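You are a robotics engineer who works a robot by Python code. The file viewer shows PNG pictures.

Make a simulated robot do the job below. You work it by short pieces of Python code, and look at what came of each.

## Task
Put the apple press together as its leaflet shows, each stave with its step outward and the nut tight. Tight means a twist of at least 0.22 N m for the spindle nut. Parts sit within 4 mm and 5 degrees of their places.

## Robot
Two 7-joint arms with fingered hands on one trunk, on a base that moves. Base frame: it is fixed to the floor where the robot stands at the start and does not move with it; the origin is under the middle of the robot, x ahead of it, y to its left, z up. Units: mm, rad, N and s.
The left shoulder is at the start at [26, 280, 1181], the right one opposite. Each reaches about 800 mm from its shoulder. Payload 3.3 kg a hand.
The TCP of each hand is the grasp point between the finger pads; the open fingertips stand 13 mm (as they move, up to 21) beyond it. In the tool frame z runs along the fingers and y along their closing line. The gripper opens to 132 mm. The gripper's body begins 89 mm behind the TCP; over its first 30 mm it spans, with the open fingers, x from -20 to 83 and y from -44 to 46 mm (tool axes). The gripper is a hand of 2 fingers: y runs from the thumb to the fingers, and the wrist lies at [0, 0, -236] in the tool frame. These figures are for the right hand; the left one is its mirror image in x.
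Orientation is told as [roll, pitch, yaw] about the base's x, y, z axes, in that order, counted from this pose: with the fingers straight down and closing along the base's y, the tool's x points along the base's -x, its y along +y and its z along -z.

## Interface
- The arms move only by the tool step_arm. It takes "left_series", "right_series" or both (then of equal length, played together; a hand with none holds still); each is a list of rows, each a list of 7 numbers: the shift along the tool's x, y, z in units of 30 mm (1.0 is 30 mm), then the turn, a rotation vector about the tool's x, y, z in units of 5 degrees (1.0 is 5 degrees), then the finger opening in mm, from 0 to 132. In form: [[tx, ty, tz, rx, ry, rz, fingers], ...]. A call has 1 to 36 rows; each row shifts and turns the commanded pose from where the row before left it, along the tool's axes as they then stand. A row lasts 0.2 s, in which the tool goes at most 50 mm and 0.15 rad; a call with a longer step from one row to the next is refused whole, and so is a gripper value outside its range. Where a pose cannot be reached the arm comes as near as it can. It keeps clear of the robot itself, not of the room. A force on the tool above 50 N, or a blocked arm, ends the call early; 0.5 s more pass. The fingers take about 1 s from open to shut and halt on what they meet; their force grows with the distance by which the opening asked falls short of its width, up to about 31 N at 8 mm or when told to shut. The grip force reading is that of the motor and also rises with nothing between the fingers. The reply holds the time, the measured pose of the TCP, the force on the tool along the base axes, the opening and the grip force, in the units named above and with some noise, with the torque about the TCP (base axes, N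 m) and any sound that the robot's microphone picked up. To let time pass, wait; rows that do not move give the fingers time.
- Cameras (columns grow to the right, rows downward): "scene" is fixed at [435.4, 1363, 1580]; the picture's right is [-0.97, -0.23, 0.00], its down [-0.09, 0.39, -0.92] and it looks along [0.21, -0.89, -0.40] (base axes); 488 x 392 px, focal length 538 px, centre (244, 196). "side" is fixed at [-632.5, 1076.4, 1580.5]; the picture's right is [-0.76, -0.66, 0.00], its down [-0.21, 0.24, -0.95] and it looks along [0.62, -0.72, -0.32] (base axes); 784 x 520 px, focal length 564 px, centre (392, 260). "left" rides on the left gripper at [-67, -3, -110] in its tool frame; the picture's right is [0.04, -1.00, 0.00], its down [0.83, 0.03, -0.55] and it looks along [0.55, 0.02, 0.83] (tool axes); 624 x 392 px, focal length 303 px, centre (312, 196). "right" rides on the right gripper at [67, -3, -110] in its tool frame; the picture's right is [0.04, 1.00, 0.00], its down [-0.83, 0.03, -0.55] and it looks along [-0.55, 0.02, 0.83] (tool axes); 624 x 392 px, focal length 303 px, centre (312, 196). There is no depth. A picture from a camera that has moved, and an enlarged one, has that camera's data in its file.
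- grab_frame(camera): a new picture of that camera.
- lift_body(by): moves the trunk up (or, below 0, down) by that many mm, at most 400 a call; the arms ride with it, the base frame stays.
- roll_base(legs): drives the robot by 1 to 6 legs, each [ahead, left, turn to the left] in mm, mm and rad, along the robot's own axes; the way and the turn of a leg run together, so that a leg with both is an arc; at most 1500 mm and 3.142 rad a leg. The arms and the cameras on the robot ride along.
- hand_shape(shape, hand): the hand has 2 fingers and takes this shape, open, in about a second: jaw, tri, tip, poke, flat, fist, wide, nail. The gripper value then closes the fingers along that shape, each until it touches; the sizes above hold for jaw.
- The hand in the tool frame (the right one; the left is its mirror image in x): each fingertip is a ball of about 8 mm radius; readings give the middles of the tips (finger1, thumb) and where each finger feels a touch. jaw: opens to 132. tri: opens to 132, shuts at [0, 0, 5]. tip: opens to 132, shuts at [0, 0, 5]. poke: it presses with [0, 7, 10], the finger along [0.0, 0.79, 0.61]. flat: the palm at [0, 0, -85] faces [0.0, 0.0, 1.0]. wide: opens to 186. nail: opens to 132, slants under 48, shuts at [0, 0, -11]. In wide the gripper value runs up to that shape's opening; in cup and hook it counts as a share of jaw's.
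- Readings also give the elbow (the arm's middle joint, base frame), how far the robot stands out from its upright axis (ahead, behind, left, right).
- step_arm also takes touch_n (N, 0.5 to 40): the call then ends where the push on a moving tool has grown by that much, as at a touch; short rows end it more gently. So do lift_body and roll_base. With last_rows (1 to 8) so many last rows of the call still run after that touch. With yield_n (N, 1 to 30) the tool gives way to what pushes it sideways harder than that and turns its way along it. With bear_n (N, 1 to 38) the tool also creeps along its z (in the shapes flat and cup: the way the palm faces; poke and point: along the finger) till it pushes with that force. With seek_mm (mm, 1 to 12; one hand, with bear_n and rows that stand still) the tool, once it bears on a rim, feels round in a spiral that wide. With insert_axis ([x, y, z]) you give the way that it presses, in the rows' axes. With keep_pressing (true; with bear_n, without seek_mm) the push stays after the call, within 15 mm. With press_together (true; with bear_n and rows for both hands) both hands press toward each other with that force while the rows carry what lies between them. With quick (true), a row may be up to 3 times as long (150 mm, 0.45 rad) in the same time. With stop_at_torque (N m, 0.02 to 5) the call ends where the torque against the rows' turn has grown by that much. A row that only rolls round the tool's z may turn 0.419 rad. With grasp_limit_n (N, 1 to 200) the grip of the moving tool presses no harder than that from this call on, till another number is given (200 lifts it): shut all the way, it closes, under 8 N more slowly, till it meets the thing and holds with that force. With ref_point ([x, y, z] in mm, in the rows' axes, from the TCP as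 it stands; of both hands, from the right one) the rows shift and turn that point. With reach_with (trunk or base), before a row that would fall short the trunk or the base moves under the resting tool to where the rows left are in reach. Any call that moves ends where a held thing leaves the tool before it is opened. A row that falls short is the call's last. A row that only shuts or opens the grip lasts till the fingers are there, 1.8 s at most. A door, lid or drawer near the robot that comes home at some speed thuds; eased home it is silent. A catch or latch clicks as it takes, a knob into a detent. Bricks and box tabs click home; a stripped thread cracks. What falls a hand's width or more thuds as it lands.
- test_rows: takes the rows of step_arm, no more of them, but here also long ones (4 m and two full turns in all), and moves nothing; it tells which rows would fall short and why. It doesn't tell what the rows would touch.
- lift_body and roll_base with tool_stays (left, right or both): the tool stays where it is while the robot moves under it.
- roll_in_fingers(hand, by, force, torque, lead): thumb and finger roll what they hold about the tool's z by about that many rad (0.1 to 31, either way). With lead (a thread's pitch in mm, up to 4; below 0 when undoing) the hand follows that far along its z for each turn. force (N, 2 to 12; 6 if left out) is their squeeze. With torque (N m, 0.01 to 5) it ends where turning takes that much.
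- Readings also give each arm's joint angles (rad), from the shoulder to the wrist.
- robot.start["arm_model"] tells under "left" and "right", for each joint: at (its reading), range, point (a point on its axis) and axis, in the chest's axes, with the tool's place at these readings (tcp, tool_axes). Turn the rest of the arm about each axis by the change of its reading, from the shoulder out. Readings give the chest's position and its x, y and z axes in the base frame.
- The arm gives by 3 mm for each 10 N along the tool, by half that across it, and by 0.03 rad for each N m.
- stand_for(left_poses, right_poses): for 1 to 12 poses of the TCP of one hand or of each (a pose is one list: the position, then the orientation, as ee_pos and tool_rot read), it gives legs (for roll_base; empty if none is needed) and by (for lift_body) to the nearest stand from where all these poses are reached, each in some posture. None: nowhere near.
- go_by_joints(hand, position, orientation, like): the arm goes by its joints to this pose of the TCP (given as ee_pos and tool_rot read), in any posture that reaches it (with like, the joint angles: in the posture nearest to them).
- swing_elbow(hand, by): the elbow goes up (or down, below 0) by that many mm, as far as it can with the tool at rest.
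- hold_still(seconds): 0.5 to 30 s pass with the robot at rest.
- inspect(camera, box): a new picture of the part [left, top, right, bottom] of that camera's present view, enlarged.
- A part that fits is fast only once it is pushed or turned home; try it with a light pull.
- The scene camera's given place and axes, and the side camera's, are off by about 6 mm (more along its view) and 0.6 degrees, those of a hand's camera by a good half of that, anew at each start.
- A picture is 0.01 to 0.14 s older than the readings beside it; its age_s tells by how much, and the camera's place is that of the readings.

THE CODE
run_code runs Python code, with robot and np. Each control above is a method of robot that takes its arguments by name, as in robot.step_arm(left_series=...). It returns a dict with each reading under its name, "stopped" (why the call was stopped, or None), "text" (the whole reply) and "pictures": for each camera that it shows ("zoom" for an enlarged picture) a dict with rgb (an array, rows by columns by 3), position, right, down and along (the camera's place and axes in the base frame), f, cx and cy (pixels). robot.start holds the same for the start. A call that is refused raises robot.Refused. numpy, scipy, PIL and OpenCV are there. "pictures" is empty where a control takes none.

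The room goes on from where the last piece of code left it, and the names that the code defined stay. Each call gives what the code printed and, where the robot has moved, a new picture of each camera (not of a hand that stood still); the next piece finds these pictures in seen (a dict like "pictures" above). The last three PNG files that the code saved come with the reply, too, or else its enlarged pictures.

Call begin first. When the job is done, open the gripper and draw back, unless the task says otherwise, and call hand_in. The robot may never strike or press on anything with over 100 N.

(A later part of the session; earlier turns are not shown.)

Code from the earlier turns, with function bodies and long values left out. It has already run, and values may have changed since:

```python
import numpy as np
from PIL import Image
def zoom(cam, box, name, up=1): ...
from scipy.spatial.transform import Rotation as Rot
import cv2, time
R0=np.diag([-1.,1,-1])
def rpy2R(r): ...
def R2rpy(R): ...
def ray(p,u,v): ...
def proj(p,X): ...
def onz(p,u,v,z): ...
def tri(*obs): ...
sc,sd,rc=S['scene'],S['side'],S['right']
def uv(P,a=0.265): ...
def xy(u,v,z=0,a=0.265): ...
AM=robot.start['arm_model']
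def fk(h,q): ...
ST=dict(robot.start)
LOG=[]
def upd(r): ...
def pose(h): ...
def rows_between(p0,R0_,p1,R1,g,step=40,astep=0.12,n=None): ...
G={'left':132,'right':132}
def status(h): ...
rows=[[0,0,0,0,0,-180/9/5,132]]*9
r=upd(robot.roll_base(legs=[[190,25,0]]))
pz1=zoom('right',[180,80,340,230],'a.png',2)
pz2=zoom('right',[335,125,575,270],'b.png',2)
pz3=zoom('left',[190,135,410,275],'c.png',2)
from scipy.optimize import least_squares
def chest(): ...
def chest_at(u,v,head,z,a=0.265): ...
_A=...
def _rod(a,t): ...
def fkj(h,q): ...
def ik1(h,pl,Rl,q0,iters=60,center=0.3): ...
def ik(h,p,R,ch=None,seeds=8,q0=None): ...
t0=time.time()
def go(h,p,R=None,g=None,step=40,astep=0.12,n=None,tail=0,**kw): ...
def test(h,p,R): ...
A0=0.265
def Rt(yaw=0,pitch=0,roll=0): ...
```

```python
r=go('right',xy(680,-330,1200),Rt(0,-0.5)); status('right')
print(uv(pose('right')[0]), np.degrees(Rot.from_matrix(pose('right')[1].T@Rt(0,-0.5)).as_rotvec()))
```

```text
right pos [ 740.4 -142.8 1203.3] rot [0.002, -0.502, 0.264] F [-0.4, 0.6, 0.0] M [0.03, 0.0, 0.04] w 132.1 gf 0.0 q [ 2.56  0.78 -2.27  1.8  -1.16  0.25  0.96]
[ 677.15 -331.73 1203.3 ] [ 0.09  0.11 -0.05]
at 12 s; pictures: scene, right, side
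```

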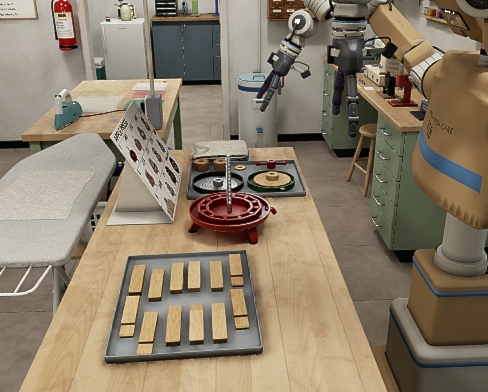

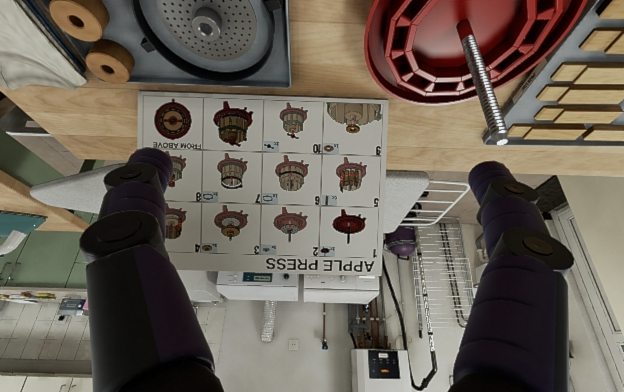

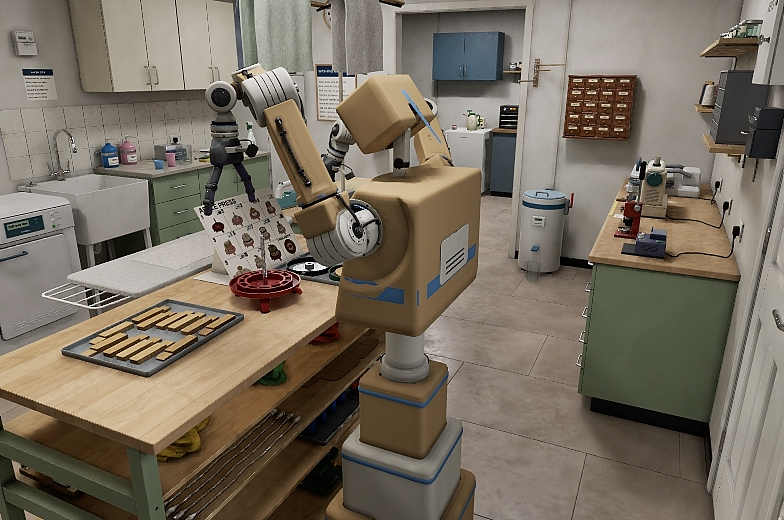

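```python
V2=dict(seen)
def zr(cam,box,name,up=2):
    p=zoom(cam,box,name,up); Image.open(name).rotate(180).save(name); return p
zr('right',[145,90,265,160],'a.png')
zr('right',[262,90,392,160],'b.png')
zr('right',[200,145,385,250],'c.png')
print(pose('right'),ST['chest axes'],ST['chest position'])
```

```text
(array([ 740.4, -142.8, 1203.3]), array([[-0.85, -0.26,  0.46],
       [-0.23,  0.97,  0.13],
       [-0.48,  0.  , -0.88]])) [[0.9638, 0.2663, -0.012], [-0.2663, 0.9639, 0.001], [0.0118, 0.0022, 0.9999]] [185.7, 74.8, 1281.3]
at 12 s; pictures: a.png, b.png, c.png
```

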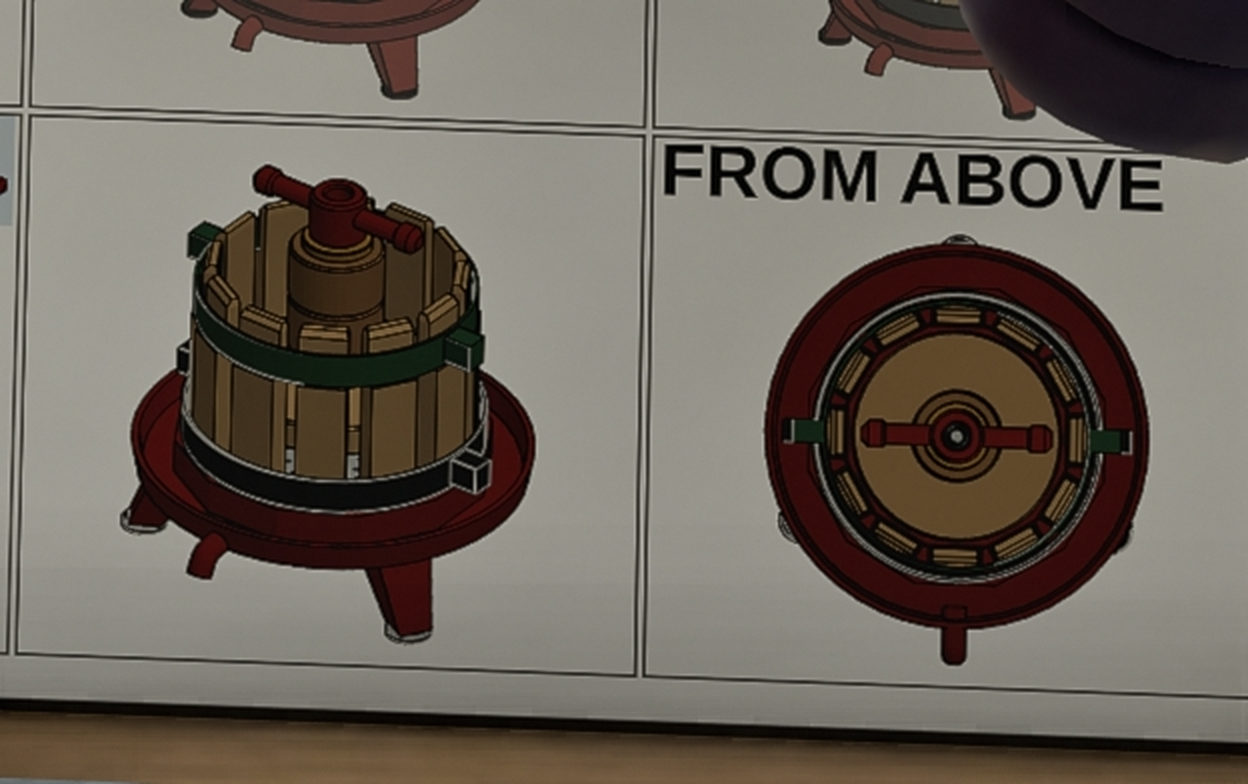

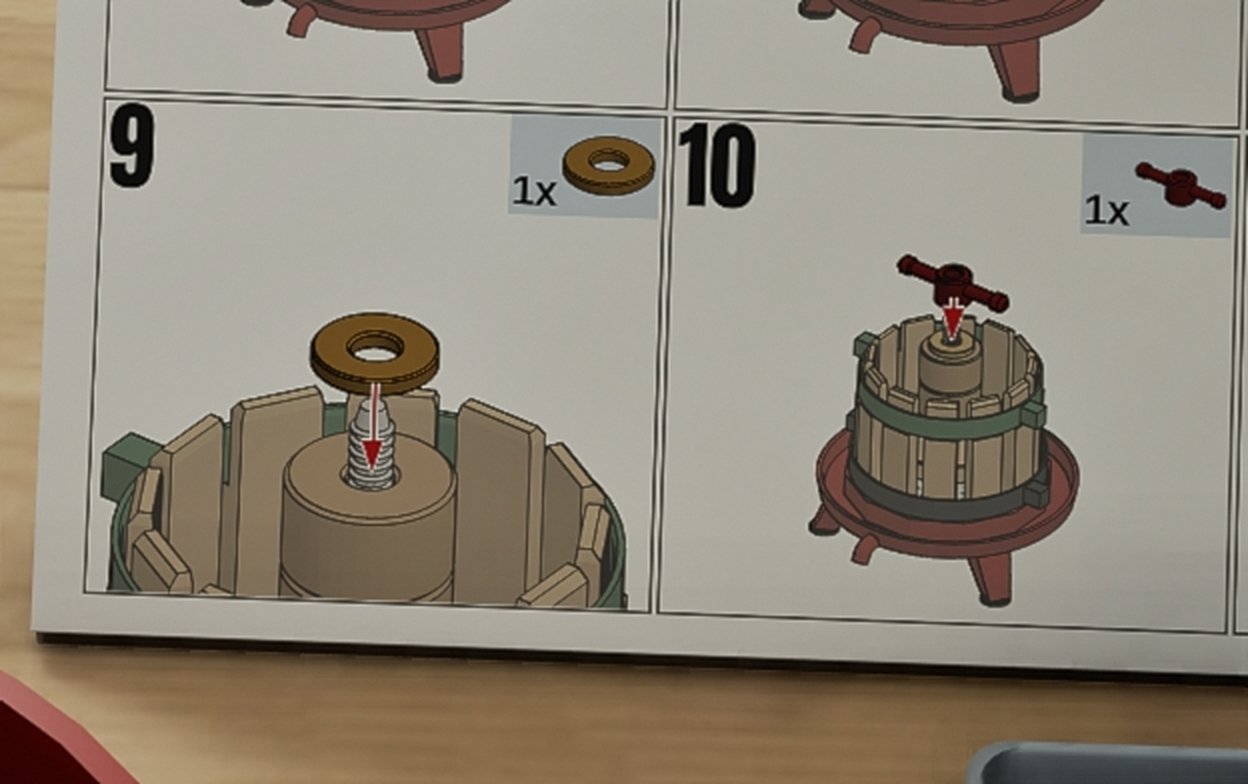

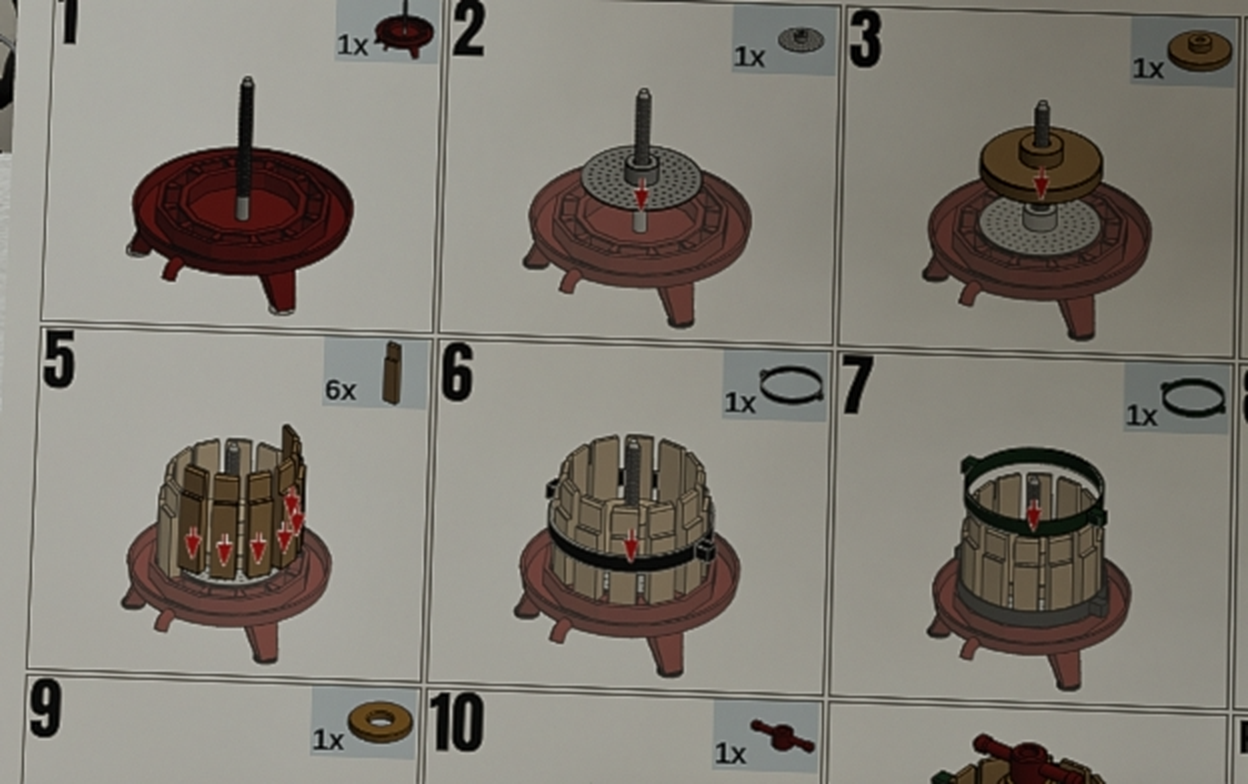

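```python
r=upd(robot.hold_still(seconds=0.5)); print(uv(pose('right')[0]))
PC=np.array([769,-155.])
def evalstand(h,ch,poses,q0):
    c,C=ch; ms=[]
    for p,R in poses:
        q,err,m,P=ik1(h,C.T@(p-c),C.T@R,q0,iters=50)
        rg=_A[h][5]; mm=np.minimum(q-rg[:,0],rg[:,1]-q)[:6].min()
        ms.append((err,mm,q))
    return ms
poses=[]
for z in (1040,1180):
    for a in (0,90,180,270):
        poses.append((xy(PC[0]+70*np.cos(np.radians(a)),PC[1]+70*np.sin(np.radians(a)),z),Rt(0.5)))
q0=np.array([2.0,0.8,-1.8,1.5,-0.8,0.8,1.0])
t0=time.time()
for hd,u0 in ((0,255),(30,205),(45,205),(60,215)):
  for dv in (-100,0,100,200):
    for z in (1280,1380,1470):
        a=np.radians(hd); v0=-155+280*np.cos(a)+dv
        ms=evalstand('right',chest_at(u0,v0,A0+a,z),poses,q0)
        print(hd,u0,round(v0),z,'maxerr %.1f minmargin %.2f'%(max(m[0] for m in ms),min(m[1] for m in ms)),ms[0][2])
print(time.time()-t0)
```

```text
[ 679.19 -331.87 1201.4 ]
0 255 25 1280 maxerr 195.7 minmargin 0.00 [ 1.74 -0.16 -2.57  0.22 -0.06  1.52  1.17]
0 255 25 1380 maxerr 197.6 minmargin 0.00 [ 1.59 -0.12 -2.57  0.29 -0.04  1.31  1.19]
0 255 25 1470 maxerr 216.9 minmargin 0.00 [ 1.46 -0.11 -2.57  0.41 -0.02  1.17  1.2 ]
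0 255 125 1280 maxerr 197.0 minmargin 0.00 [ 1.84 -0.02 -2.57  0.45 -0.48  1.38  0.65]
0 255 125 1380 maxerr 205.5 minmargin 0.00 [ 1.56  0.02 -2.57  0.2  -0.05  1.35  1.  ]
0 255 125 1470 maxerr 238.0 minmargin 0.00 [ 1.25 -0.09 -2.57  0.03 -0.03  1.42  1.01]
0 255 225 1280 maxerr 264.6 minmargin 0.00 [ 1.82  0.16 -2.57  0.34 -0.34  1.47  0.57]
0 255 225 1380 maxerr 243.0 minmargin 0.00 [ 1.48  0.17 -2.57  0.04 -0.01  1.43  0.86]
0 255 225 1470 maxerr 218.1 minmargin 0.00 [ 1.39  0.19 -2.57  0.36 -0.02  1.22  0.85]
0 255 325 1280 maxerr 402.8 minmargin 0.00 [ 1.83  0.44 -2.57  0.39  0.01  1.44  0.7 ]
0 255 325 1380 maxerr 288.1 minmargin 0.00 [ 1.63  0.42 -2.57  0.39  0.14  1.25  0.82]
0 255 325 1470 maxerr 229.0 minmargin 0.00 [ 1.3   0.24 -2.57  0.03 -0.01  1.41  0.68]
30 205 -13 1280 maxerr 154.8 minmargin 0.00 [ 1.99  0.55 -2.4   0.98 -1.26  0.62  0.4 ]
30 205 -13 1380 maxerr 1.5 minmargin 0.00 [ 1.68  0.6  -2.15  0.88 -1.22  0.4   0.35]
30 205 -13 1470 maxerr 0.0 minmargin 0.07 [ 1.43  0.49 -2.16  0.62 -1.05  0.43  0.31]
30 205 87 1280 maxerr 159.1 minmargin 0.00 [ 1.96  0.82 -2.19  0.94 -1.47  0.4   0.09]
30 205 87 1380 maxerr 14.2 minmargin 0.00 [ 1.7   0.85 -2.1   0.95 -1.25  0.32  0.15]
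30 205 87 1470 maxerr 5.4 minmargin 0.00 [ 1.42  0.75 -2.07  0.74 -1.06  0.35  0.13]
30 205 187 1280 maxerr 248.3 minmargin 0.00 [ 2.    0.93 -2.32  0.76 -1.47  0.46 -0.23]
30 205 187 1380 maxerr 384.3 minmargin 0.00 [ 1.67  0.99 -2.11  0.77 -1.29  0.36 -0.15]
30 205 187 1470 maxerr 68.8 minmargin 0.00 [ 1.38  0.87 -2.15  0.58 -1.02  0.5  -0.08]
30 205 287 1280 maxerr 446.6 minmargin 0.00 [ 2.04  0.89 -2.57  0.48 -1.31  1.03 -0.46]
30 205 287 1380 maxerr 362.2 minmargin 0.00 [ 1.59  0.94 -2.57  0.39 -1.04  0.9  -0.27]
30 205 287 1470 maxerr 60.7 minmargin 0.00 [ 1.21  0.88 -2.57  0.26 -0.53  1.02  0.16]
45 205 -57 1280 maxerr 134.1 minmargin 0.00 [ 2.12  1.03 -2.21  1.38 -1.47  0.29  0.56]
45 205 -57 1380 maxerr 84.5 minmargin 0.00 [ 1.74  1.07 -2.03  1.34 -1.29  0.15  0.56]
45 205 -57 1470 maxerr 34.6 minmargin 0.00 [ 1.44  1.   -1.96  1.19 -1.08  0.11  0.51]
45 205 43 1280 maxerr 215.5 minmargin 0.00 [ 2.44  1.26 -2.5   1.42 -1.47  0.25  0.34]
45 205 43 1380 maxerr 664.0 minmargin 0.00 [ 1.67  1.35 -1.87  1.37 -1.38  0.06  0.31]
45 205 43 1470 maxerr 47.3 minmargin 0.00 [ 1.36  1.26 -1.87  1.25 -1.07  0.09  0.31]
45 205 143 1280 maxerr 689.0 minmargin 0.00 [ 2.3   1.5  -1.8   1.1  -1.47 -0.18 -0.07]
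45 205 143 1380 maxerr 622.6 minmargin 0.00 [ 1.52  1.54 -1.69  1.24 -1.42  0.05 -0.01]
45 205 143 1470 maxerr 72.0 minmargin 0.00 [ 1.21  1.43 -1.78  1.15 -1.03  0.17  0.06]
45 205 243 1280 maxerr 468.1 minmargin 0.00 [ 1.92  1.49 -1.03  0.32 -1.47 -0.81 -0.69]
45 205 243 1380 maxerr 482.0 minmargin 0.00 [ 1.39  1.59 -1.61  0.89 -1.4   0.14 -0.41]
45 205 243 1470 maxerr 77.7 minmargin 0.00 [ 1.06  1.47 -1.8   0.86 -0.94  0.41 -0.18]
60 215 -115 1280 maxerr 483.1 minmargin 0.00 [ 2.47  1.42 -2.27  1.68 -1.47  0.14  0.75]
60 215 -115 1380 maxerr 490.3 minmargin 0.00 [ 1.59  1.47 -1.75  1.64 -1.42 -0.01  0.72]
60 215 -115 1470 maxerr 64.2 minmargin 0.00 [ 1.3   1.37 -1.8   1.51 -1.08 -0.03  0.69]
60 215 -15 1280 maxerr 651.0 minmargin 0.00 [ 0.44  2.   -0.67  1.81 -1.29  0.33  0.6 ]
60 215 -15 1380 maxerr 421.9 minmargin 0.00 [ 1.13  1.76 -1.39  1.72 -1.31  0.04  0.52]
60 215 -15 1470 maxerr 41.1 minmargin 0.00 [ 1.07  1.63 -1.69  1.59 -0.95  0.02  0.51]
60 215 85 1280 maxerr 584.0 minmargin 0.00 [ 0.5   2.22 -1.09  1.75 -1.    0.46  0.38]
60 215 85 1380 maxerr 10.5 minmargin 0.00 [ 0.74  1.99 -1.4   1.68 -0.93  0.24  0.35]
60 215 85 1470 maxerr 0.0 minmargin 0.15 [ 0.97  1.79 -1.82  1.52 -0.74  0.16  0.33]
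60 215 185 1280 maxerr 609.9 minmargin 0.00 [ 0.58  2.26 -1.39  1.52 -0.92  0.59  0.08]
60 215 185 1380 maxerr 52.5 minmargin 0.00 [ 0.81  2.07 -1.68  1.47 -0.8   0.41  0.09]
60 215 185 1470 maxerr 0.0 minmargin 0.02 [ 1.09  1.87 -2.12  1.31 -0.59  0.36  0.13]
15.154102087020874
at 12 s; pictures: scene, side
```

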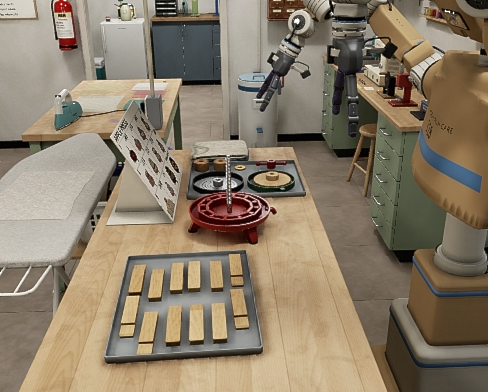

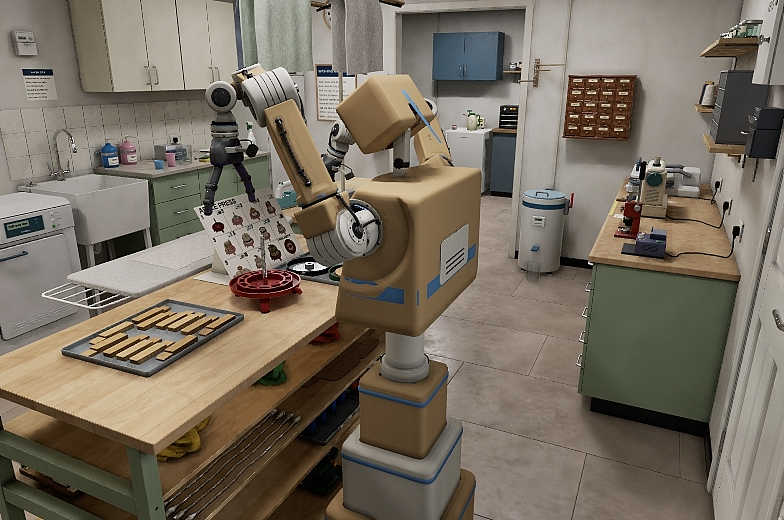

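```python
Z0={}
for h in ('left','right'):
    p,R,P,J=fkj(h,np.zeros(7)); Z0[h]=(p,R,P,(J[3:]/200).T)
    print(h,(J[3:]/200).T)
def rodv(a,t):
    K=np.array([[0,-a[2],a[1]],[a[2],0,-a[0]],[-a[1],a[0],0]]);t=np.asarray(t)[...,None,None]
    return np.eye(3)+np.sin(t)*K+(1-np.cos(t))*(K@K)
_T={}
for h in Z0:
    p,R,P,Ax=Z0[h]; q5=np.linspace(-1.466,1.466,75); q4=np.linspace(0.25,2.513,120)
    w5=(P[4]-P[3])+rodv(Ax[4],q5)@(P[5]-P[4])
    w=(P[3]-P[1])+np.einsum('aij,bj->bai',rodv(Ax[3],q4),w5)
    _T[h]=(q5,q4,w5,np.linalg.norm(w,axis=2))
def ikall(h,p,R,ch=None):
    c,C=ch if ch is not None else chest()
    pl=C.T@(np.array(p)-c);Rl=C.T@R
    p0,Rz,P,Ax=Z0[h];rg=_A[h][5];q5,q4g,w5,D=_T[h]
    W=pl-Rl@(Rz.T@(p0-P[5])); d=W-P[1]; L=np.linalg.norm(d); z=Rl[:,2]
    q4=np.array([np.interp(-L,-D[i],q4g,left=np.nan,right=np.nan) for i in range(len(q5))])
    ok=~np.isnan(q4)
    if not ok.any(): return np.zeros((0,7)),np.zeros(0),np.zeros((0,3))
    q4=q4[ok];q5=q5[ok];R4=rodv(Ax[3],q4);R45=R4@rodv(Ax[4],q5)
    w=(P[3]-P[1])+np.einsum('nij,nj->ni',R4,w5[ok])
    z0=Rz[:,2];z1=np.cross(Ax[5],z0)
    A_=np.einsum('ni,ni->n',w,R45@z0);B_=np.einsum('ni,ni->n',w,R45@z1);c_=d@z/np.hypot(A_,B_)
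    out=[];el=[]
    e1=d/L;e2=z-e1*(z@e1);e2/=np.linalg.norm(e2);E=np.c_[e1,e2,np.cross(e1,e2)]
    ok=np.abs(c_)<=1
    if not ok.any(): return np.zeros((0,7)),np.zeros(0),np.zeros((0,3))
    for s in (1,-1):
        q6=np.arctan2(B_,A_)[ok]+s*np.arccos(c_[ok]);R6=R45[ok]@rodv(Ax[5],q6);zt=R6@z0
        f1=w[ok]/np.linalg.norm(w[ok],axis=1)[:,None];f2=zt-f1*np.einsum('ni,ni->n',zt,f1)[:,None];f2/=np.linalg.norm(f2,axis=1)[:,None]
        Rs=E@np.stack([f1,f2,np.cross(f1,f2)],1)
        R7=np.transpose(Rs@R6,(0,2,1))@Rl@Rz.T
        q7=Rot.from_matrix(R7).as_rotvec()@Ax[6]
        eu=Rot.from_matrix(Rs).as_euler('YXZ')
        sg=np.array([np.sign(Ax[0][1]),np.sign(Ax[1][0]),np.sign(Ax[2][2])])
        for e in (eu,np.c_[eu[:,0]+np.pi,np.pi-eu[:,1],eu[:,2]+np.pi]):
            q=np.c_[e*sg,q4[ok],q5[ok],q6,q7];q=(q+np.pi)%(2*np.pi)-np.pi
            out.append(q);el.append((Rs@(P[3]-P[1])+P[1])@C.T+c)
    q=np.vstack(out);el=np.vstack(el)
    m=np.minimum(q-rg[:,0],rg[:,1]-q)[:,:6].min(1)
    o=np.argsort(-m);o=o[m[o]>0]
    return q[o],m[o],el[o]
q,m,el=ikall('right',*pose('right'));print(len(q),q[:3],m[:3],ST['right_joint angles'])
i=np.argmin(np.abs(q-ST['right_joint angles']).max(1));print(q[i])
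# map: best margin for a vertical tool, chest frame
ch0=(np.zeros(3),np.eye(3))
for z in (-150,-250,-350,-450,-550):
    print('TCP z rel. shoulder',z,' cols y=',list(range(100,-801,-100)))
    for x in (100,200,300,400,450,500,550):
        row=[]
        for y in range(100,-801,-100):
            q,m,el=ikall('right',[x,y,z],R0,ch0); row.append('%5.2f'%m[0] if len(m) else '   - ')
        print(x,' '.join(row))
```

```text
left [[ 0. -1. -0.]
 [ 1. -0.  0.]
 [-0. -0.  1.]
 [ 0. -1. -0.]
 [ 1.  0.  0.]
 [ 0. -1. -0.]
 [-0. -0.  1.]]
right [[ 0. -1. -0.]
 [-1. -0. -0.]
 [ 0.  0. -1.]
 [ 0. -1. -0.]
 [-1.  0. -0.]
 [ 0. -1. -0.]
 [ 0.  0. -1.]]
47 [[ 2.55  0.77 -2.27  1.78 -1.15  0.24  0.96]
 [ 2.52  0.78 -2.22  1.77 -1.19  0.23  0.95]
 [ 2.58  0.75 -2.32  1.79 -1.11  0.26  0.97]] [0.29 0.28 0.24] [2.562, 0.775, -2.265, 1.801, -1.162, 0.25, 0.963]
[ 2.55  0.77 -2.27  1.78 -1.15  0.24  0.96]
TCP z rel. shoulder -150  cols y= [100, 0, -100, -200, -300, -400, -500, -600, -700, -800]
100    -   0.21    -     -     -     -   0.09  0.48  0.40  0.53
200    -   0.26  0.19    -     -   0.03  0.31  0.52  0.46  0.45
300    -   0.24  0.52  0.36  0.28  0.25  0.43  0.55  0.43    - 
400    -   0.05  0.40  0.34  0.24  0.26  0.40  0.26    -     - 
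450    -     -   0.26  0.28  0.20  0.29  0.25  0.06    -     - 
500    -     -     -   0.08  0.10  0.01    -     -     -     - 
550    -     -     -   0.03    -   0.07    -     -     -     - 
TCP z rel. shoulder -250  cols y= [100, 0, -100, -200, -300, -400, -500, -600, -700, -800]
100    -     -     -     -     -     -   0.03  0.46  0.57  0.65
200    -   0.17  0.12    -     -     -   0.26  0.63  0.65  0.28
300    -   0.22  0.49  0.30  0.25  0.36  0.46  0.55  0.44    - 
400    -   0.10  0.42  0.38  0.32  0.25  0.43  0.36    -     - 
450    -     -   0.33  0.35  0.29  0.30  0.35  0.20    -     - 
500    -     -   0.09  0.28  0.24  0.26  0.19    -     -     - 
550    -     -     -   0.24  0.16  0.26    -     -     -     - 
TCP z rel. shoulder -350  cols y= [100, 0, -100, -200, -300, -400, -500, -600, -700, -800]
100    -     -     -     -     -     -   0.14  0.55  0.64  0.44
200    -   0.12  0.24  0.01    -   0.08  0.36  0.63  0.68  0.23
300    -   0.19  0.45  0.40  0.35  0.28  0.47  0.48  0.30    - 
400    -   0.08  0.41  0.40  0.37  0.35  0.42  0.32    -     - 
450    -     -   0.32  0.40  0.36  0.35  0.36  0.41    -     - 
500    -     -   0.19  0.33  0.33  0.32  0.40    -     -     - 
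550    -     -     -   0.32  0.40  0.41    -     -     -     - 
TCP z rel. shoulder -450  cols y= [100, 0, -100, -200, -300, -400, -500, -600, -700, -800]
100  0.07  0.05  0.15  0.06  0.01  0.13  0.39  0.74  0.90    - 
200    -   0.13  0.36  0.29  0.24  0.35  0.52  0.55  0.59    - 
300    -   0.17  0.44  0.44  0.44  0.48  0.48  0.52  0.54    - 
400    -   0.05  0.38  0.44  0.46  0.48  0.48  0.54    -     - 
450    -     -   0.26  0.44  0.44  0.45  0.55    -     -     - 
500    -     -   0.14  0.39  0.55  0.55    -     -     -     - 
550    -     -     -     -     -     -     -     -     -     - 
TCP z rel. shoulder -550  cols y= [100, 0, -100, -200, -300, -400, -500, -600, -700, -800]
100  0.07  0.42  0.44  0.48  0.44  0.53  0.73  1.07  0.82    - 
200    -   0.29  0.44  0.48  0.60  0.70  0.83  0.83  0.49    - 
300    -   0.18  0.44  0.52  0.59  0.63  0.68  0.72    -     - 
400    -     -   0.31  0.52  0.56  0.66  0.68    -     -     - 
450    -     -     -   0.42  0.58  0.59    -     -     -     - 
500    -     -     -     -     -     -     -     -     -     - 
550    -     -     -     -     -     -     -     -     -     -
at 12 s; pictures: none, as the robot has not moved
```

```python
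def base_uv():
    x,y,hd=ST['robot x, y, heading']; w=uv([x,y,0]); return w[0],w[1],np.degrees(hd-A0)
def drive(u,v,hdeg,**kw):
    x,y,hd=ST['robot x, y, heading']; t=xy(u,v); d=t[:2]-[x,y]; c,s=np.cos(hd),np.sin(hd)
    dl=[float(c*d[0]+s*d[1]),float(-s*d[0]+c*d[1]),0.]; dh=float(A0+np.radians(hdeg)-hd)
    legs=[]
    if np.linalg.norm(d)>3: legs.append(dl)
    if abs(dh)>0.01: legs.append([0,0,dh])
    if not legs: return None
    r=upd(robot.roll_base(legs=legs,**kw)); print('base',np.array(base_uv())); return r
r=upd(robot.lift_body(by=150))
drive(195,-75,45)
status('left');status('right');print(ST['chest position'],ST['stands out'])
```

```text
base [196.88 -71.77  45.03]
left pos [ 234.3  388.2 1445.4] rot [0.0, -0.003, -2.094] F [-0.1, -0.1, 0.3] M [-0.02, -0.04, -0.01] w 132.3 gf 0.0 q [ 2.72  0.02 -2.35  1.31 -1.46  1.25  0.86]
right pos [ 760.   219.3 1350.9] rot [-0.001, -0.501, 1.042] F [0.0, 0.4, 1.2] M [-0.02, 0.0, -0.04] w 132.1 gf 0.1 q [ 2.28  0.86 -1.81  1.74 -1.47  0.12  0.87]
[211.0, -14.8, 1427.7] [497.0, 293.0, 344.0, 554.0]
at 18 s; pictures: scene, right, left, side
```

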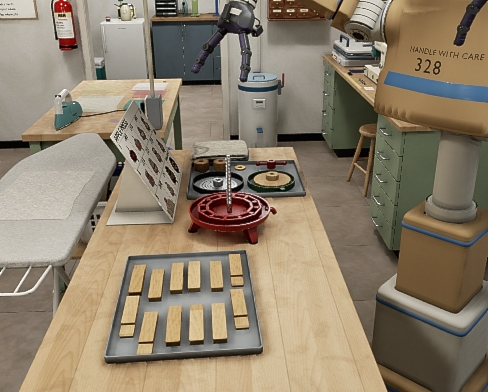

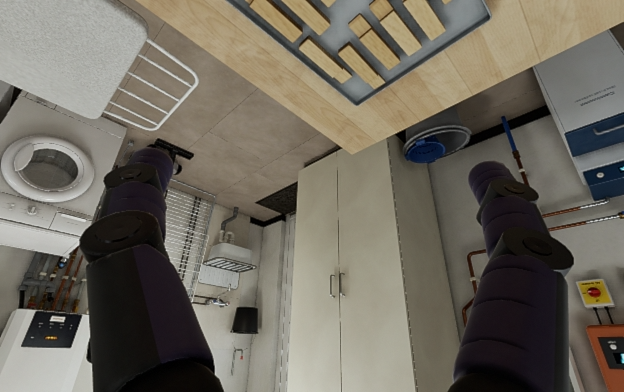

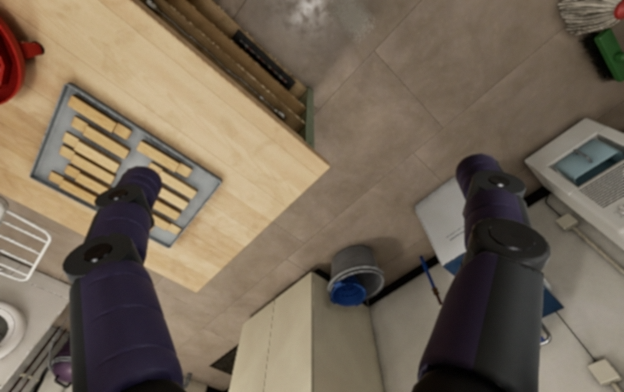

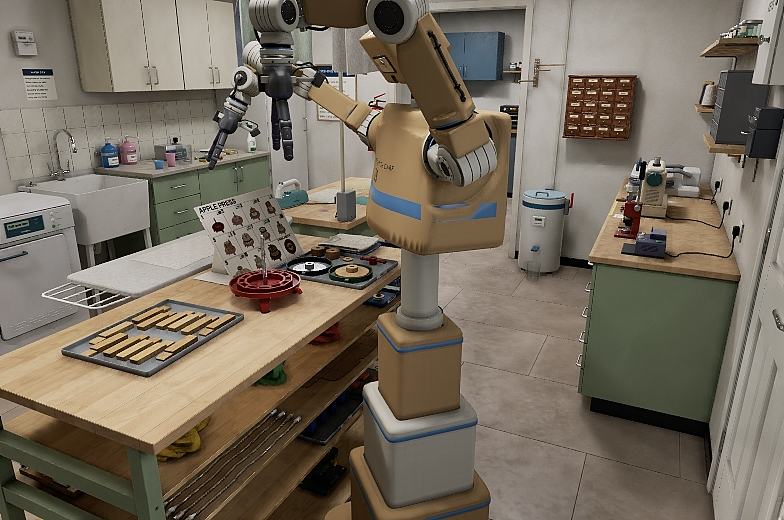

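```python
r2=V2['right']
for nm,obs in dict(TL=((r2,381,275),(sd,193,205),(sc,109,137)),BL=((r2,388,100),(sc,173,222)),BR=((r2,139,92),(sd,301,254))).items():
    X,e=tri(*obs);print(nm,uv(X),e)
X,e=tri((sd,272,186),(sc,134,101));print('TR',uv(X),e)
def goc(h,p,R=None,tol=1.0,**kw):
    r=go(h,p,R,tail=2,**kw)
    if R is None: R=pose(h)[1]
    for i in range(2):
        if r['stopped']: break
        pp,RR=pose(h)
        if np.linalg.norm(pp-p)<tol and np.linalg.norm(Rot.from_matrix(RR.T@R).as_rotvec())<0.008: break
        r=go(h,p,R,tail=2)
    return r
def grab(cam,box=None):
    r=robot.grab_frame(camera=cam) if box is None else robot.inspect(camera=cam,box=[int(b) for b in box])
    p=dict(list(r['pictures'].values())[0]); 
    if cam in('left','right'): p['tool']=pose(cam)
    p['keys']=list(r.keys())
    return p
r=go('right',xy(769-118,-155,1200),Rt(0),tail=2); print(uv(pose('right')[0]))
r=go('right',xy(769-118,-155,1130),Rt(0),tail=2); print(uv(pose('right')[0]));status('right')
p=grab('right');print(p['keys'],p['position'],p['right'],p['tool'])
```

```text
TL [1092.35 -196.67 1147.6 ] [6.8, 6.9, 3.4]
BL [ 932.3  -202.59  889.86] [0.3, 0.3]
BR [ 966.34 -629.32  867.23] [5.6, 5.6]
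TR [1086.08 -615.69 1145.96] [0.6, 0.6]
[ 653.23 -155.31 1201.2 ]
[ 648.99 -154.88 1128.6 ]
right pos [ 666.9   20.5 1128.6] rot [-0.004, 0.002, 0.262] F [-0.6, -0.4, 0.9] M [0.01, 0.0, -0.01] w 132.1 gf 0.1 q [ 2.19  1.11 -2.33  2.35 -1.26  0.05  1.93]
['stopped', 'text', 'taken', 'pictures'] [ 605.1   -0.1 1240.5] [-0.3   0.95 -0.01] (array([ 666.9,   20.5, 1128.6]), array([[-0.97, -0.26, -0.  ],
       [-0.26,  0.97, -0.  ],
       [ 0.  , -0.  , -1.  ]]))
at 21 s; pictures: scene, right, side
```

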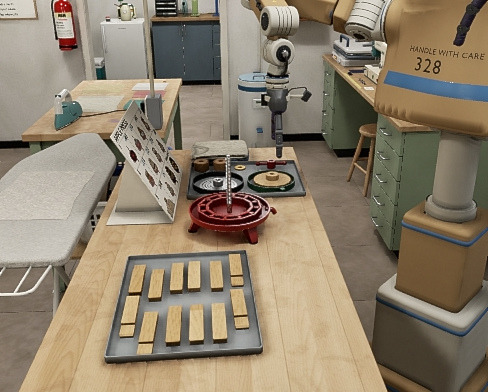

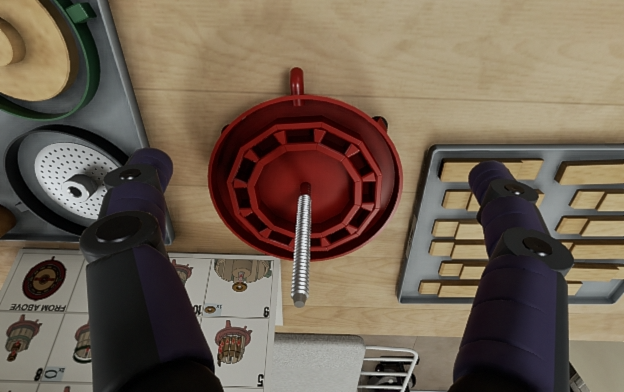

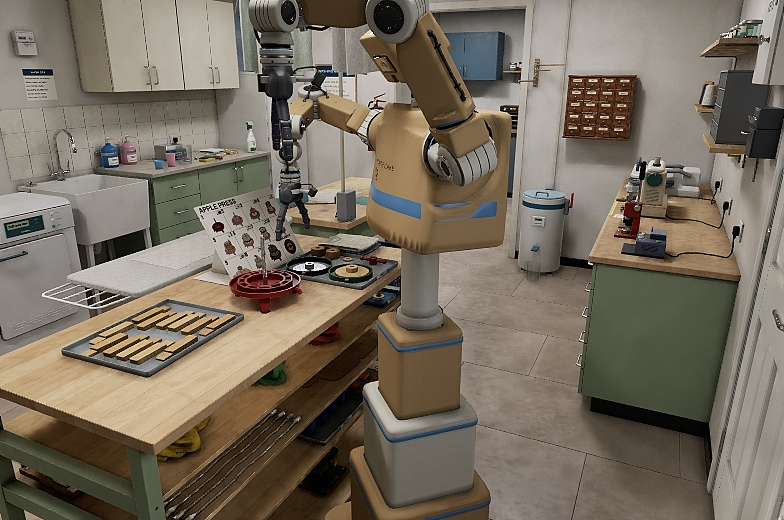

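```python
CMD={h:pose(h) for h in ('left','right')}
def sync(*hs):
    for h in hs or ('left','right'): CMD[h]=pose(h)
def go(h,p,R=None,g=None,step=40,astep=0.12,n=None,tail=0,**kw):
    p0,Ra=CMD[h]
    if R is None: R=Ra
    if g is not None: G[h]=g
    p=np.array(p,float)
    rows=rows_between(p0,Ra,p,R,G[h],step,astep,n)+[[0,0,0,0,0,0,float(G[h])]]*tail
    r=None
    for i in range(0,len(rows),36):
        r=upd(robot.step_arm(**{h+'_series':rows[i:i+36]},**kw))
        if r['stopped']: break
    CMD[h]=(p,R)
    e=np.linalg.norm(pose(h)[0]-p)
    if r['stopped'] or 'bear_n' in kw or 'yield_n' in kw or e>8:
        if not r['stopped'] and e>8: print('  off by %.1f'%e)
        sync(h)
    return r
def settle(t=0.5): return upd(robot.hold_still(seconds=t))
def err(h):
    p,R=pose(h); return uv(p-CMD[h][0]), np.degrees(Rot.from_matrix(R@CMD[h][1].T).as_rotvec())
def drive(u,v,hdeg,turn_first=False,**kw):
    x,y,hd=ST['robot x, y, heading']; t=xy(u,v); d=t[:2]-[x,y]; dh=float(A0+np.radians(hdeg)-hd)
    h2=hd+dh if turn_first else hd; c,s=np.cos(h2),np.sin(h2)
    dl=[float(c*d[0]+s*d[1]),float(-s*d[0]+c*d[1]),0.]
    legs=[]
    if np.linalg.norm(d)>3: legs.append(dl)
    if abs(dh)>0.01: legs.insert(0 if turn_first else len(legs),[0,0,dh])
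    if not legs: return None
    r=upd(robot.roll_base(legs=legs,**kw)); settle(); sync(); print('base',np.array(base_uv())); return r
def lift(by):
    r=upd(robot.lift_body(by=float(by))); settle(); sync(); return r
settle();sync()
VIEWS=[]
def viewpress(yaw,rad,z,pitch=0):
    a=np.radians(yaw)
    r=go('right',xy(769-rad*np.cos(a),-155-rad*np.sin(a),z),Rt(a,pitch),step=30); settle(1.0)
    print(yaw,err('right'),np.array(ST['right_joint angles']))
    p=grab('right'); c=proj(p,xy(769,-155,985)); 
    s=np.abs(proj(p,xy(769,-155,985)+np.array(p['right'])*110)-c)[0]
    pz=grab('right',[max(0,c[0]-s*1.2),max(0,c[1]-s*0.85),min(624,c[0]+s*1.2),min(392,c[1]+s*0.85)])
    VIEWS.append((p,pz))
for yaw in (0,-40,0,45,90,135,180,225):
    viewpress(yaw,118,1140)
im=np.vstack([np.hstack([VIEWS[i*2+j][1]['rgb'] for j in range(2)]) for i in range(4)])
Image.fromarray(im).save('a.png')
```

```text
0 (array([ 1.75, -0.9 ,  0.7 ]), array([-0.25,  0.05, -0.17])) [ 2.23  1.12 -2.32  2.35 -1.29  0.09  1.93]
-40 (array([ 0.15, -0.4 ,  1.4 ]), array([ 0.22,  0.21, -0.11])) [ 2.08  0.88 -2.23  2.07 -1.2   0.16  2.6 ]
0 (array([ 0.88, -1.08,  0.6 ]), array([-0.28,  0.16,  0.12])) [ 2.23  1.12 -2.32  2.36 -1.28  0.1   1.92]
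  !! right hand out of reach, approached as far as the arm can: row 6 (row 6: joint 3, 5 at its end (1 is at the shoulder); short by 4.0 mm and 0.035 rad)
  off by 14.8
45 (array([-0.03, -0.1 ,  0.1 ]), array([0., 0., 0.])) [ 2.5   1.42 -2.51  2.3  -1.48  0.08  0.96]
  !! right hand out of reach, approached as far as the arm can: row 1 (row 1: joint 3, 5 at its end (1 is at the shoulder); short by 7.0 mm and 0.052 rad)
  off by 96.4
90 (array([-0.39,  0.1 ,  0.1 ]), array([-0.03, -0.05,  0.  ])) [ 2.49  1.42 -2.51  2.27 -1.48  0.08  0.87]
135 (array([-0.5 , -2.09,  2.  ]), array([ 0.09, -0.18, -0.01])) [ 2.16  1.15 -2.44  1.33 -1.32  0.29 -1.46]
180 (array([-0.96, -1.11,  2.7 ]), array([-0.11, -0.27, -0.37])) [ 1.95  0.81 -2.42  0.99 -1.22  0.52 -2.19]
225 (array([-1.34, -2.54,  1.1 ]), array([ 0.03, -0.28, -0.28])) [ 1.95  0.66 -2.41  1.11 -1.15  0.52 -2.71]
at 44 s; pictures: scene, right, side, a.png
```

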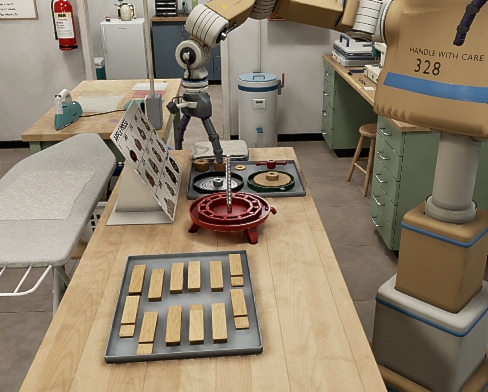

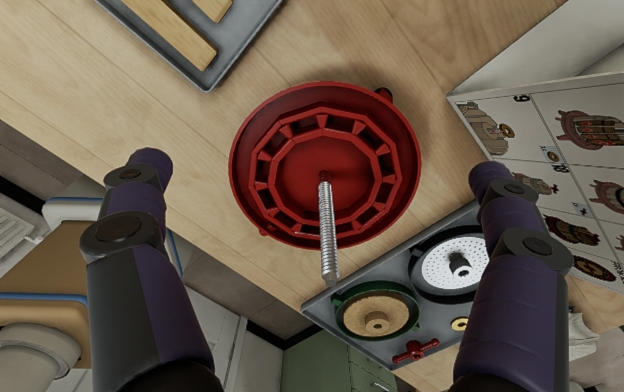

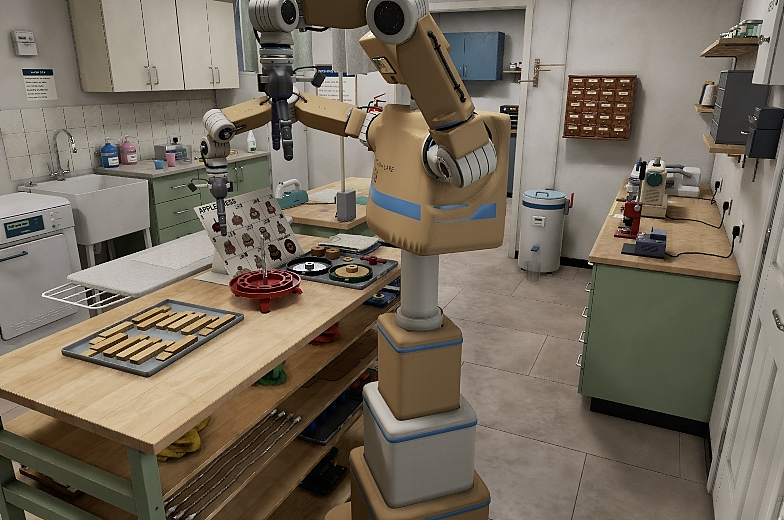

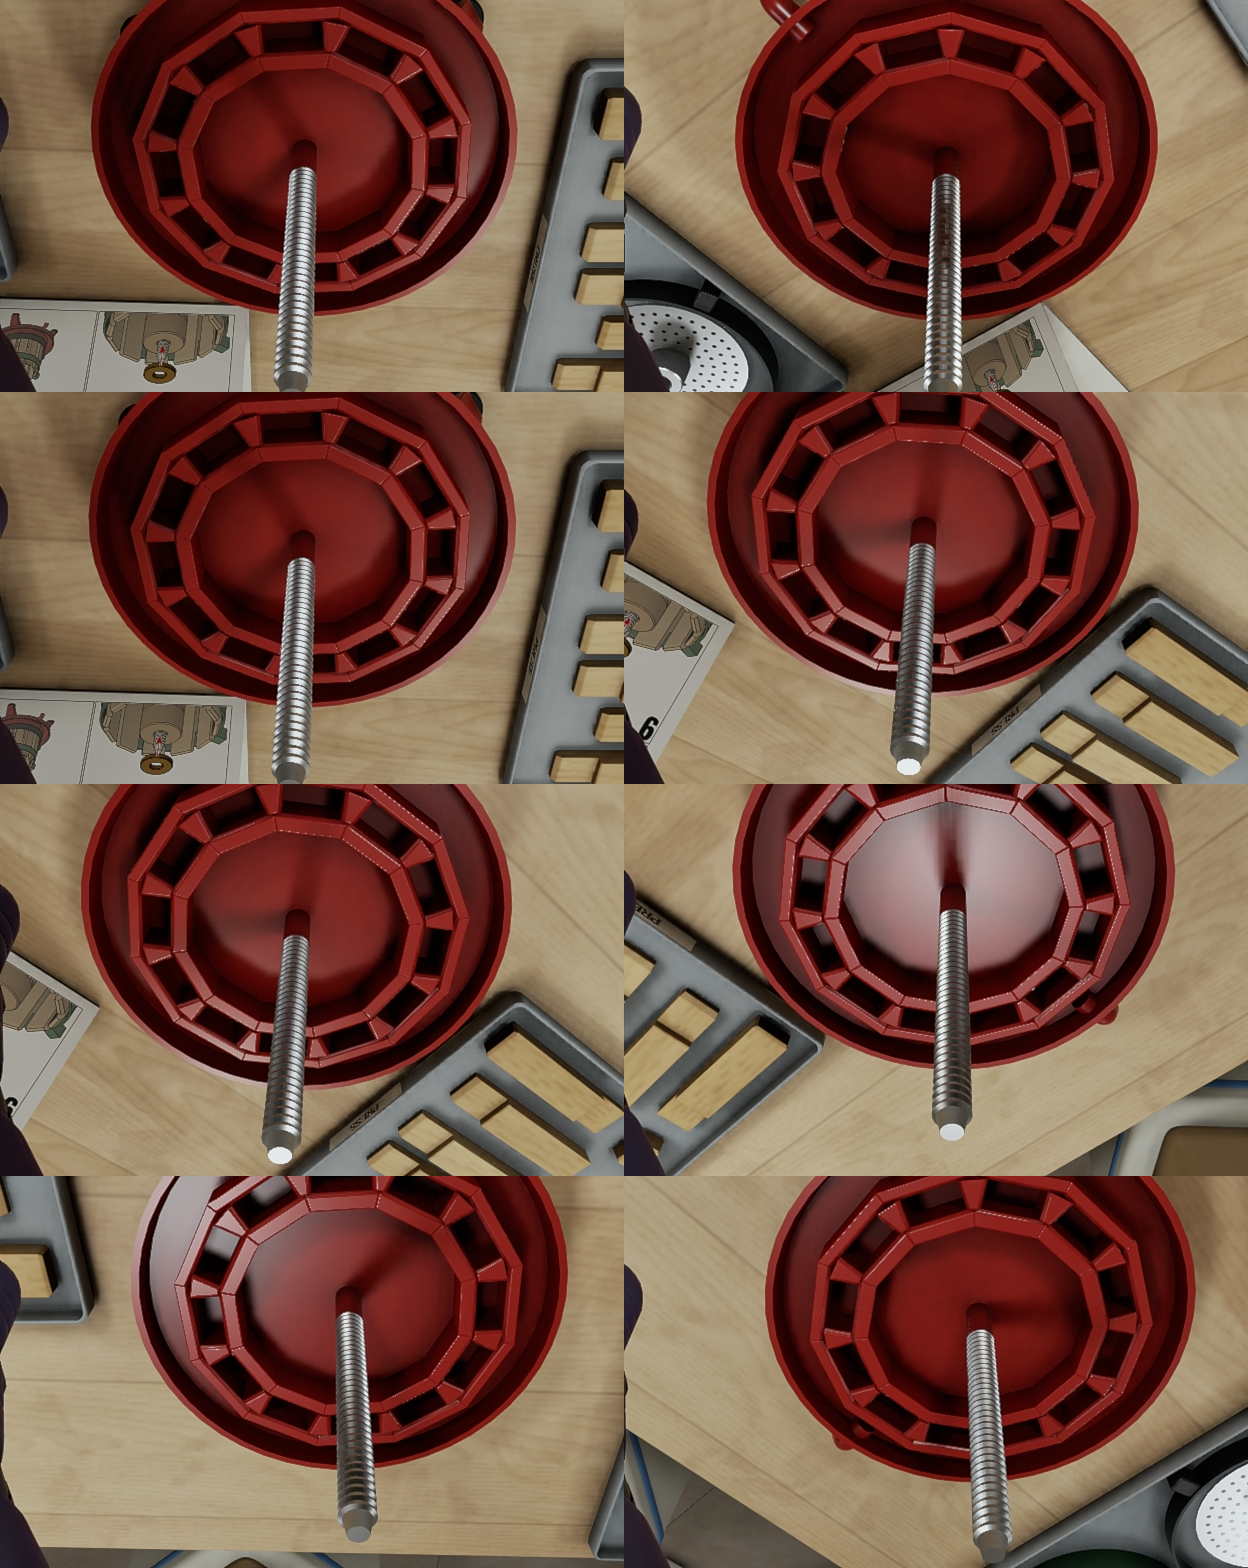

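```python
from scipy import ndimage as ndi
MOUNT={'right':np.zeros(6),'left':np.zeros(6)}
def fixcam(p,m):
    # m: shift (camera axes, mm), rotation (camera axes, rad)
    C=np.c_[p['right'],p['down'],p['along']]; U,_,Vt=np.linalg.svd(C); C=U@Vt
    q=dict(p); q['position']=np.array(p['position'])+C@m[:3]; C2=C@Rot.from_rotvec(m[3:]).as_matrix()
    q['right'],q['down'],q['along']=C2.T
    return q
p0=VIEWS[0][1];p6=VIEWS[6][1]
inn=[(263,69),(326,68),(380,95),(413,140),(413,188),(381,230),(193,155),(212,104)]
out=[(236,13),(340,7),(427,48),(470,120),(465,200),(420,262),(133,142),(165,65)]
inn6=[(311,1210-1176),(374,1208-1176),(428,1236-1176),(459,1279-1176),(458,1328-1176),(241,1293-1176),(260,1242-1176)]
for z in (950,955,960,965):
    res=[]
    for p,pts in ((p0,inn),(p0,out),(p6,inn6)):
        P=uv(np.array([onz(p,a,b,z) for a,b in pts]))
        s=least_squares(lambda x:np.hypot(P[:,0]-x[0],P[:,1]-x[1])-x[2],[769,-155,60]).x
        res.append(s); ang=np.degrees(np.arctan2(P[:,1]-s[1],P[:,0]-s[0]))%30
    print(z,res,ang)
print(uv(tri((VIEWS[3][1],284,766-392),(VIEWS[4][1],280,1155-784),(VIEWS[5][1],328,1132-784),(VIEWS[6][1],358,1533-1176))[0]))
```

```text
950 [array([ 775.32, -160.2 ,   58.58]), array([ 776.25, -159.91,   89.47]), array([ 783.24, -172.58,   56.95])] [20.94 21.15 20.32 20.99 22.34 20.48 20.37]
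955 [array([ 772.18, -160.17,   57.61]), array([ 773.09, -159.89,   87.98]), array([ 786.05, -172.3 ,   56.  ])] [20.94 21.15 20.32 20.99 22.34 20.48 20.37]
960 [array([ 769.04, -160.14,   56.63]), array([ 769.93, -159.86,   86.49]), array([ 788.86, -172.01,   55.06])] [20.94 21.15 20.32 20.99 22.34 20.48 20.37]
965 [array([ 765.9 , -160.11,   55.66]), array([ 766.78, -159.84,   85.  ]), array([ 791.67, -171.72,   54.12])] [20.94 21.15 20.32 20.99 22.34 20.48 20.37]
[ 774.51 -166.85 1093.52]
at 44 s; pictures: none, as the robot has not moved
```

```python
def ringpts(x,which):
    # x: cu,cv,z,phi,ai,a1,a2,ao,hw, Rrim_out,Rrim_in,zrim ; returns points, outward normals(bright->dark), in table frame
    cu,cv_,z,phi,ai,a1,a2,ao,hw,Ro,Ri,zr=x[:12]; P=[];N=[]
    for k in range(12):
        a=phi+k*np.pi/6; er=np.array([np.cos(a),np.sin(a),0]);et=np.array([-np.sin(a),np.cos(a),0]);c=np.array([cu,cv_,z])
        for t in (-9,-4.5,0,4.5,9):
            P+= [c+er*ai+et*t, c+er*a1+et*t, c+er*a2+et*t, c+er*ao+et*t*1.5]; N+=[-er,er,-er,er]
        for s in (-1,1):
            for f in (0.3,0.5,0.7):
                P.append(c+er*(a1+(a2-a1)*f)+et*s*hw);N.append(-s*et)
    return np.array(P),np.array(N)
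Rtab=Rot.from_euler('z',A0).as_matrix()
def W(P): return np.asarray(P)@Rtab.T
def overlay(p,Pw,name=None,up=2,col=(0,255,0),img=None):
    im=cv2.resize(p['rgb'],None,fx=up,fy=up,interpolation=cv2.INTER_CUBIC) if img is None else img
    for a,b in np.atleast_2d(proj(p,Pw)):
        cv2.circle(im,(int(round((a)*up*16)),int(round((b)*up*16))),16,col,-1,cv2.LINE_AA,4)
    if name: Image.fromarray(im).save(name)
    return im
# first: point based init using inner vertices in three views and spindle top
clicks={0:inn,6:inn6,1:[(950-624,58),(1010-624,78),(1050-624,120),(1064-624,170),(887-624,74),(847-624,112),(834-624,163)],
 3:[(895-624,428-392),(963-624,430-392),(1018-624,462-392),(1048-624,513-392),(1045-624,565-392),(833-624,460-392),(800-624,510-392),(800-624,563-392)][:0],
 7:[(974-624,1217-1176),(1038-624,1232-1176),(1082-624,1270-1176),(1099-624,1320-1176),(913-624,1240-1176),(876-624,1283-1176),(872-624,1333-1176)]}
tops={3:(284,766-392),4:(280,1155-784),5:(328,1132-784),6:(358,1533-1176)}
def res(x):
    m=x[:6];cu,cv_,z,phi,r,zt=x[6:];o=[]
    a=phi+np.arange(12)*np.pi/6;Pv=W(np.c_[cu+r*np.cos(a),cv_+r*np.sin(a),np.full(12,z)])
    for i,pts in clicks.items():
        q=proj(fixcam(VIEWS[i][1],m),Pv)
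        for t in pts:
            d=q-t;o+=list(d[np.argmin((d**2).sum(1))])
    for i,t in tops.items(): o+=list(proj(fixcam(VIEWS[i][1],m),W([cu,cv_,zt]))-t)
    return np.r_[o,m[:3]/3,m[3:]/0.006]
s=least_squares(res,np.r_[np.zeros(6),779,-166,945,np.radians(21),58,1095],loss='soft_l1',x_scale=np.r_[1,1,1,.003,.003,.003,1,1,1,.01,1,1])
print(s.x[:3],np.degrees(s.x[3:6]),s.x[6:],np.degrees(s.x[9]),np.sqrt(np.mean(s.fun**2)))
X0=s.x
```

```text
[-4.09  1.77 -0.54] [-0.27 -0.38 -0.11] [ 779.28 -165.93  948.32    0.36   59.26 1097.38] 20.828382097679643 4.090661900108293
at 44 s; pictures: none, as the robot has not moved
```

```python
print(s.fun.round(1))
x=np.r_[779.3,-165.9,948.3,np.radians(20.83-15),57.2,65,80,87,15.5,0,0,0]
ims=[overlay(fixcam(VIEWS[i][1],X0[:6]),W(ringpts(x,0)[0]),up=1.5) for i in (0,3,5,6)]
Image.fromarray(np.vstack([np.hstack(ims[:2]),np.hstack(ims[2:])])).save('a.png')
for v in VIEWS: print(uv(v[1]['position']),uv(v[0]['position']),uv(v[1]['tool'][0]),v[1]['f'],v[1]['cx'],v[1]['cy'])
```

```text
[ 1.5 -0.   1.6 -2.7  3.1 -3.9  0.6 -3.8 -0.  -2.3  4.  -3.8  0.7 -7.3  3.1 -3.6 -1.6 -3.5  0.5 -5.8  2.9 -6.8  1.8 -2.2  0.6  1.2 -6.7 -2.3 -2.4 -1.8 -1.
 13.6 -1.4  9.9 -2.   7.4 -7.   6.3  1.5 11.1  0.1 11.   1.6  8.6 -0.1  4.2 -1.6  1.  -1.9  1.1 -5.8  1.7  0.5  0.6 -1.3  0.4 -4.9  1.5 -1.8  1.9  1.3  1.6
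  0.1 -1.7 -0.  -1.9 -1.4  0.6 -0.2 -0.8 -1.1 -0.3]
[ 586.57 -158.46 1250.4 ] [ 586.57 -158.46 1250.4 ] [ 652.75 -155.9  1140.7 ] 675.1 317.6 184.9
[ 628.28  -39.53 1250.7 ] [ 628.28  -39.53 1250.7 ] [ 678.76  -79.55 1141.4 ] 675.1 326.5 182.6
[ 584.76 -159.42 1251.2 ] [ 584.76 -159.42 1251.2 ] [ 651.88 -156.08 1140.6 ] 679.0 318.7 181.4
[ 629.22 -265.15 1249.2 ] [ 629.22 -265.15 1249.2 ] [ 680.88 -224.46 1140.7 ] 667.5 319.7 189.4
[ 638.57 -270.39 1248.6 ] [ 638.57 -270.39 1248.6 ] [ 686.17 -222.9  1138.1 ] 660.1 321.8 196.0
[ 902.7  -286.01 1252.2 ] [ 902.7  -286.01 1252.2 ] [ 851.94 -240.53 1142.  ] 682.9 324.4 178.0
[ 952.7  -155.24 1251.6 ] [ 952.7  -155.24 1251.6 ] [ 886.04 -156.11 1142.7 ] 675.1 329.8 182.6
[ 896.74  -25.45 1250.8 ] [ 896.74  -25.45 1250.8 ] [ 851.1  -74.1 1141.1] 675.1 327.6 184.9
at 44 s; pictures: a.png
```

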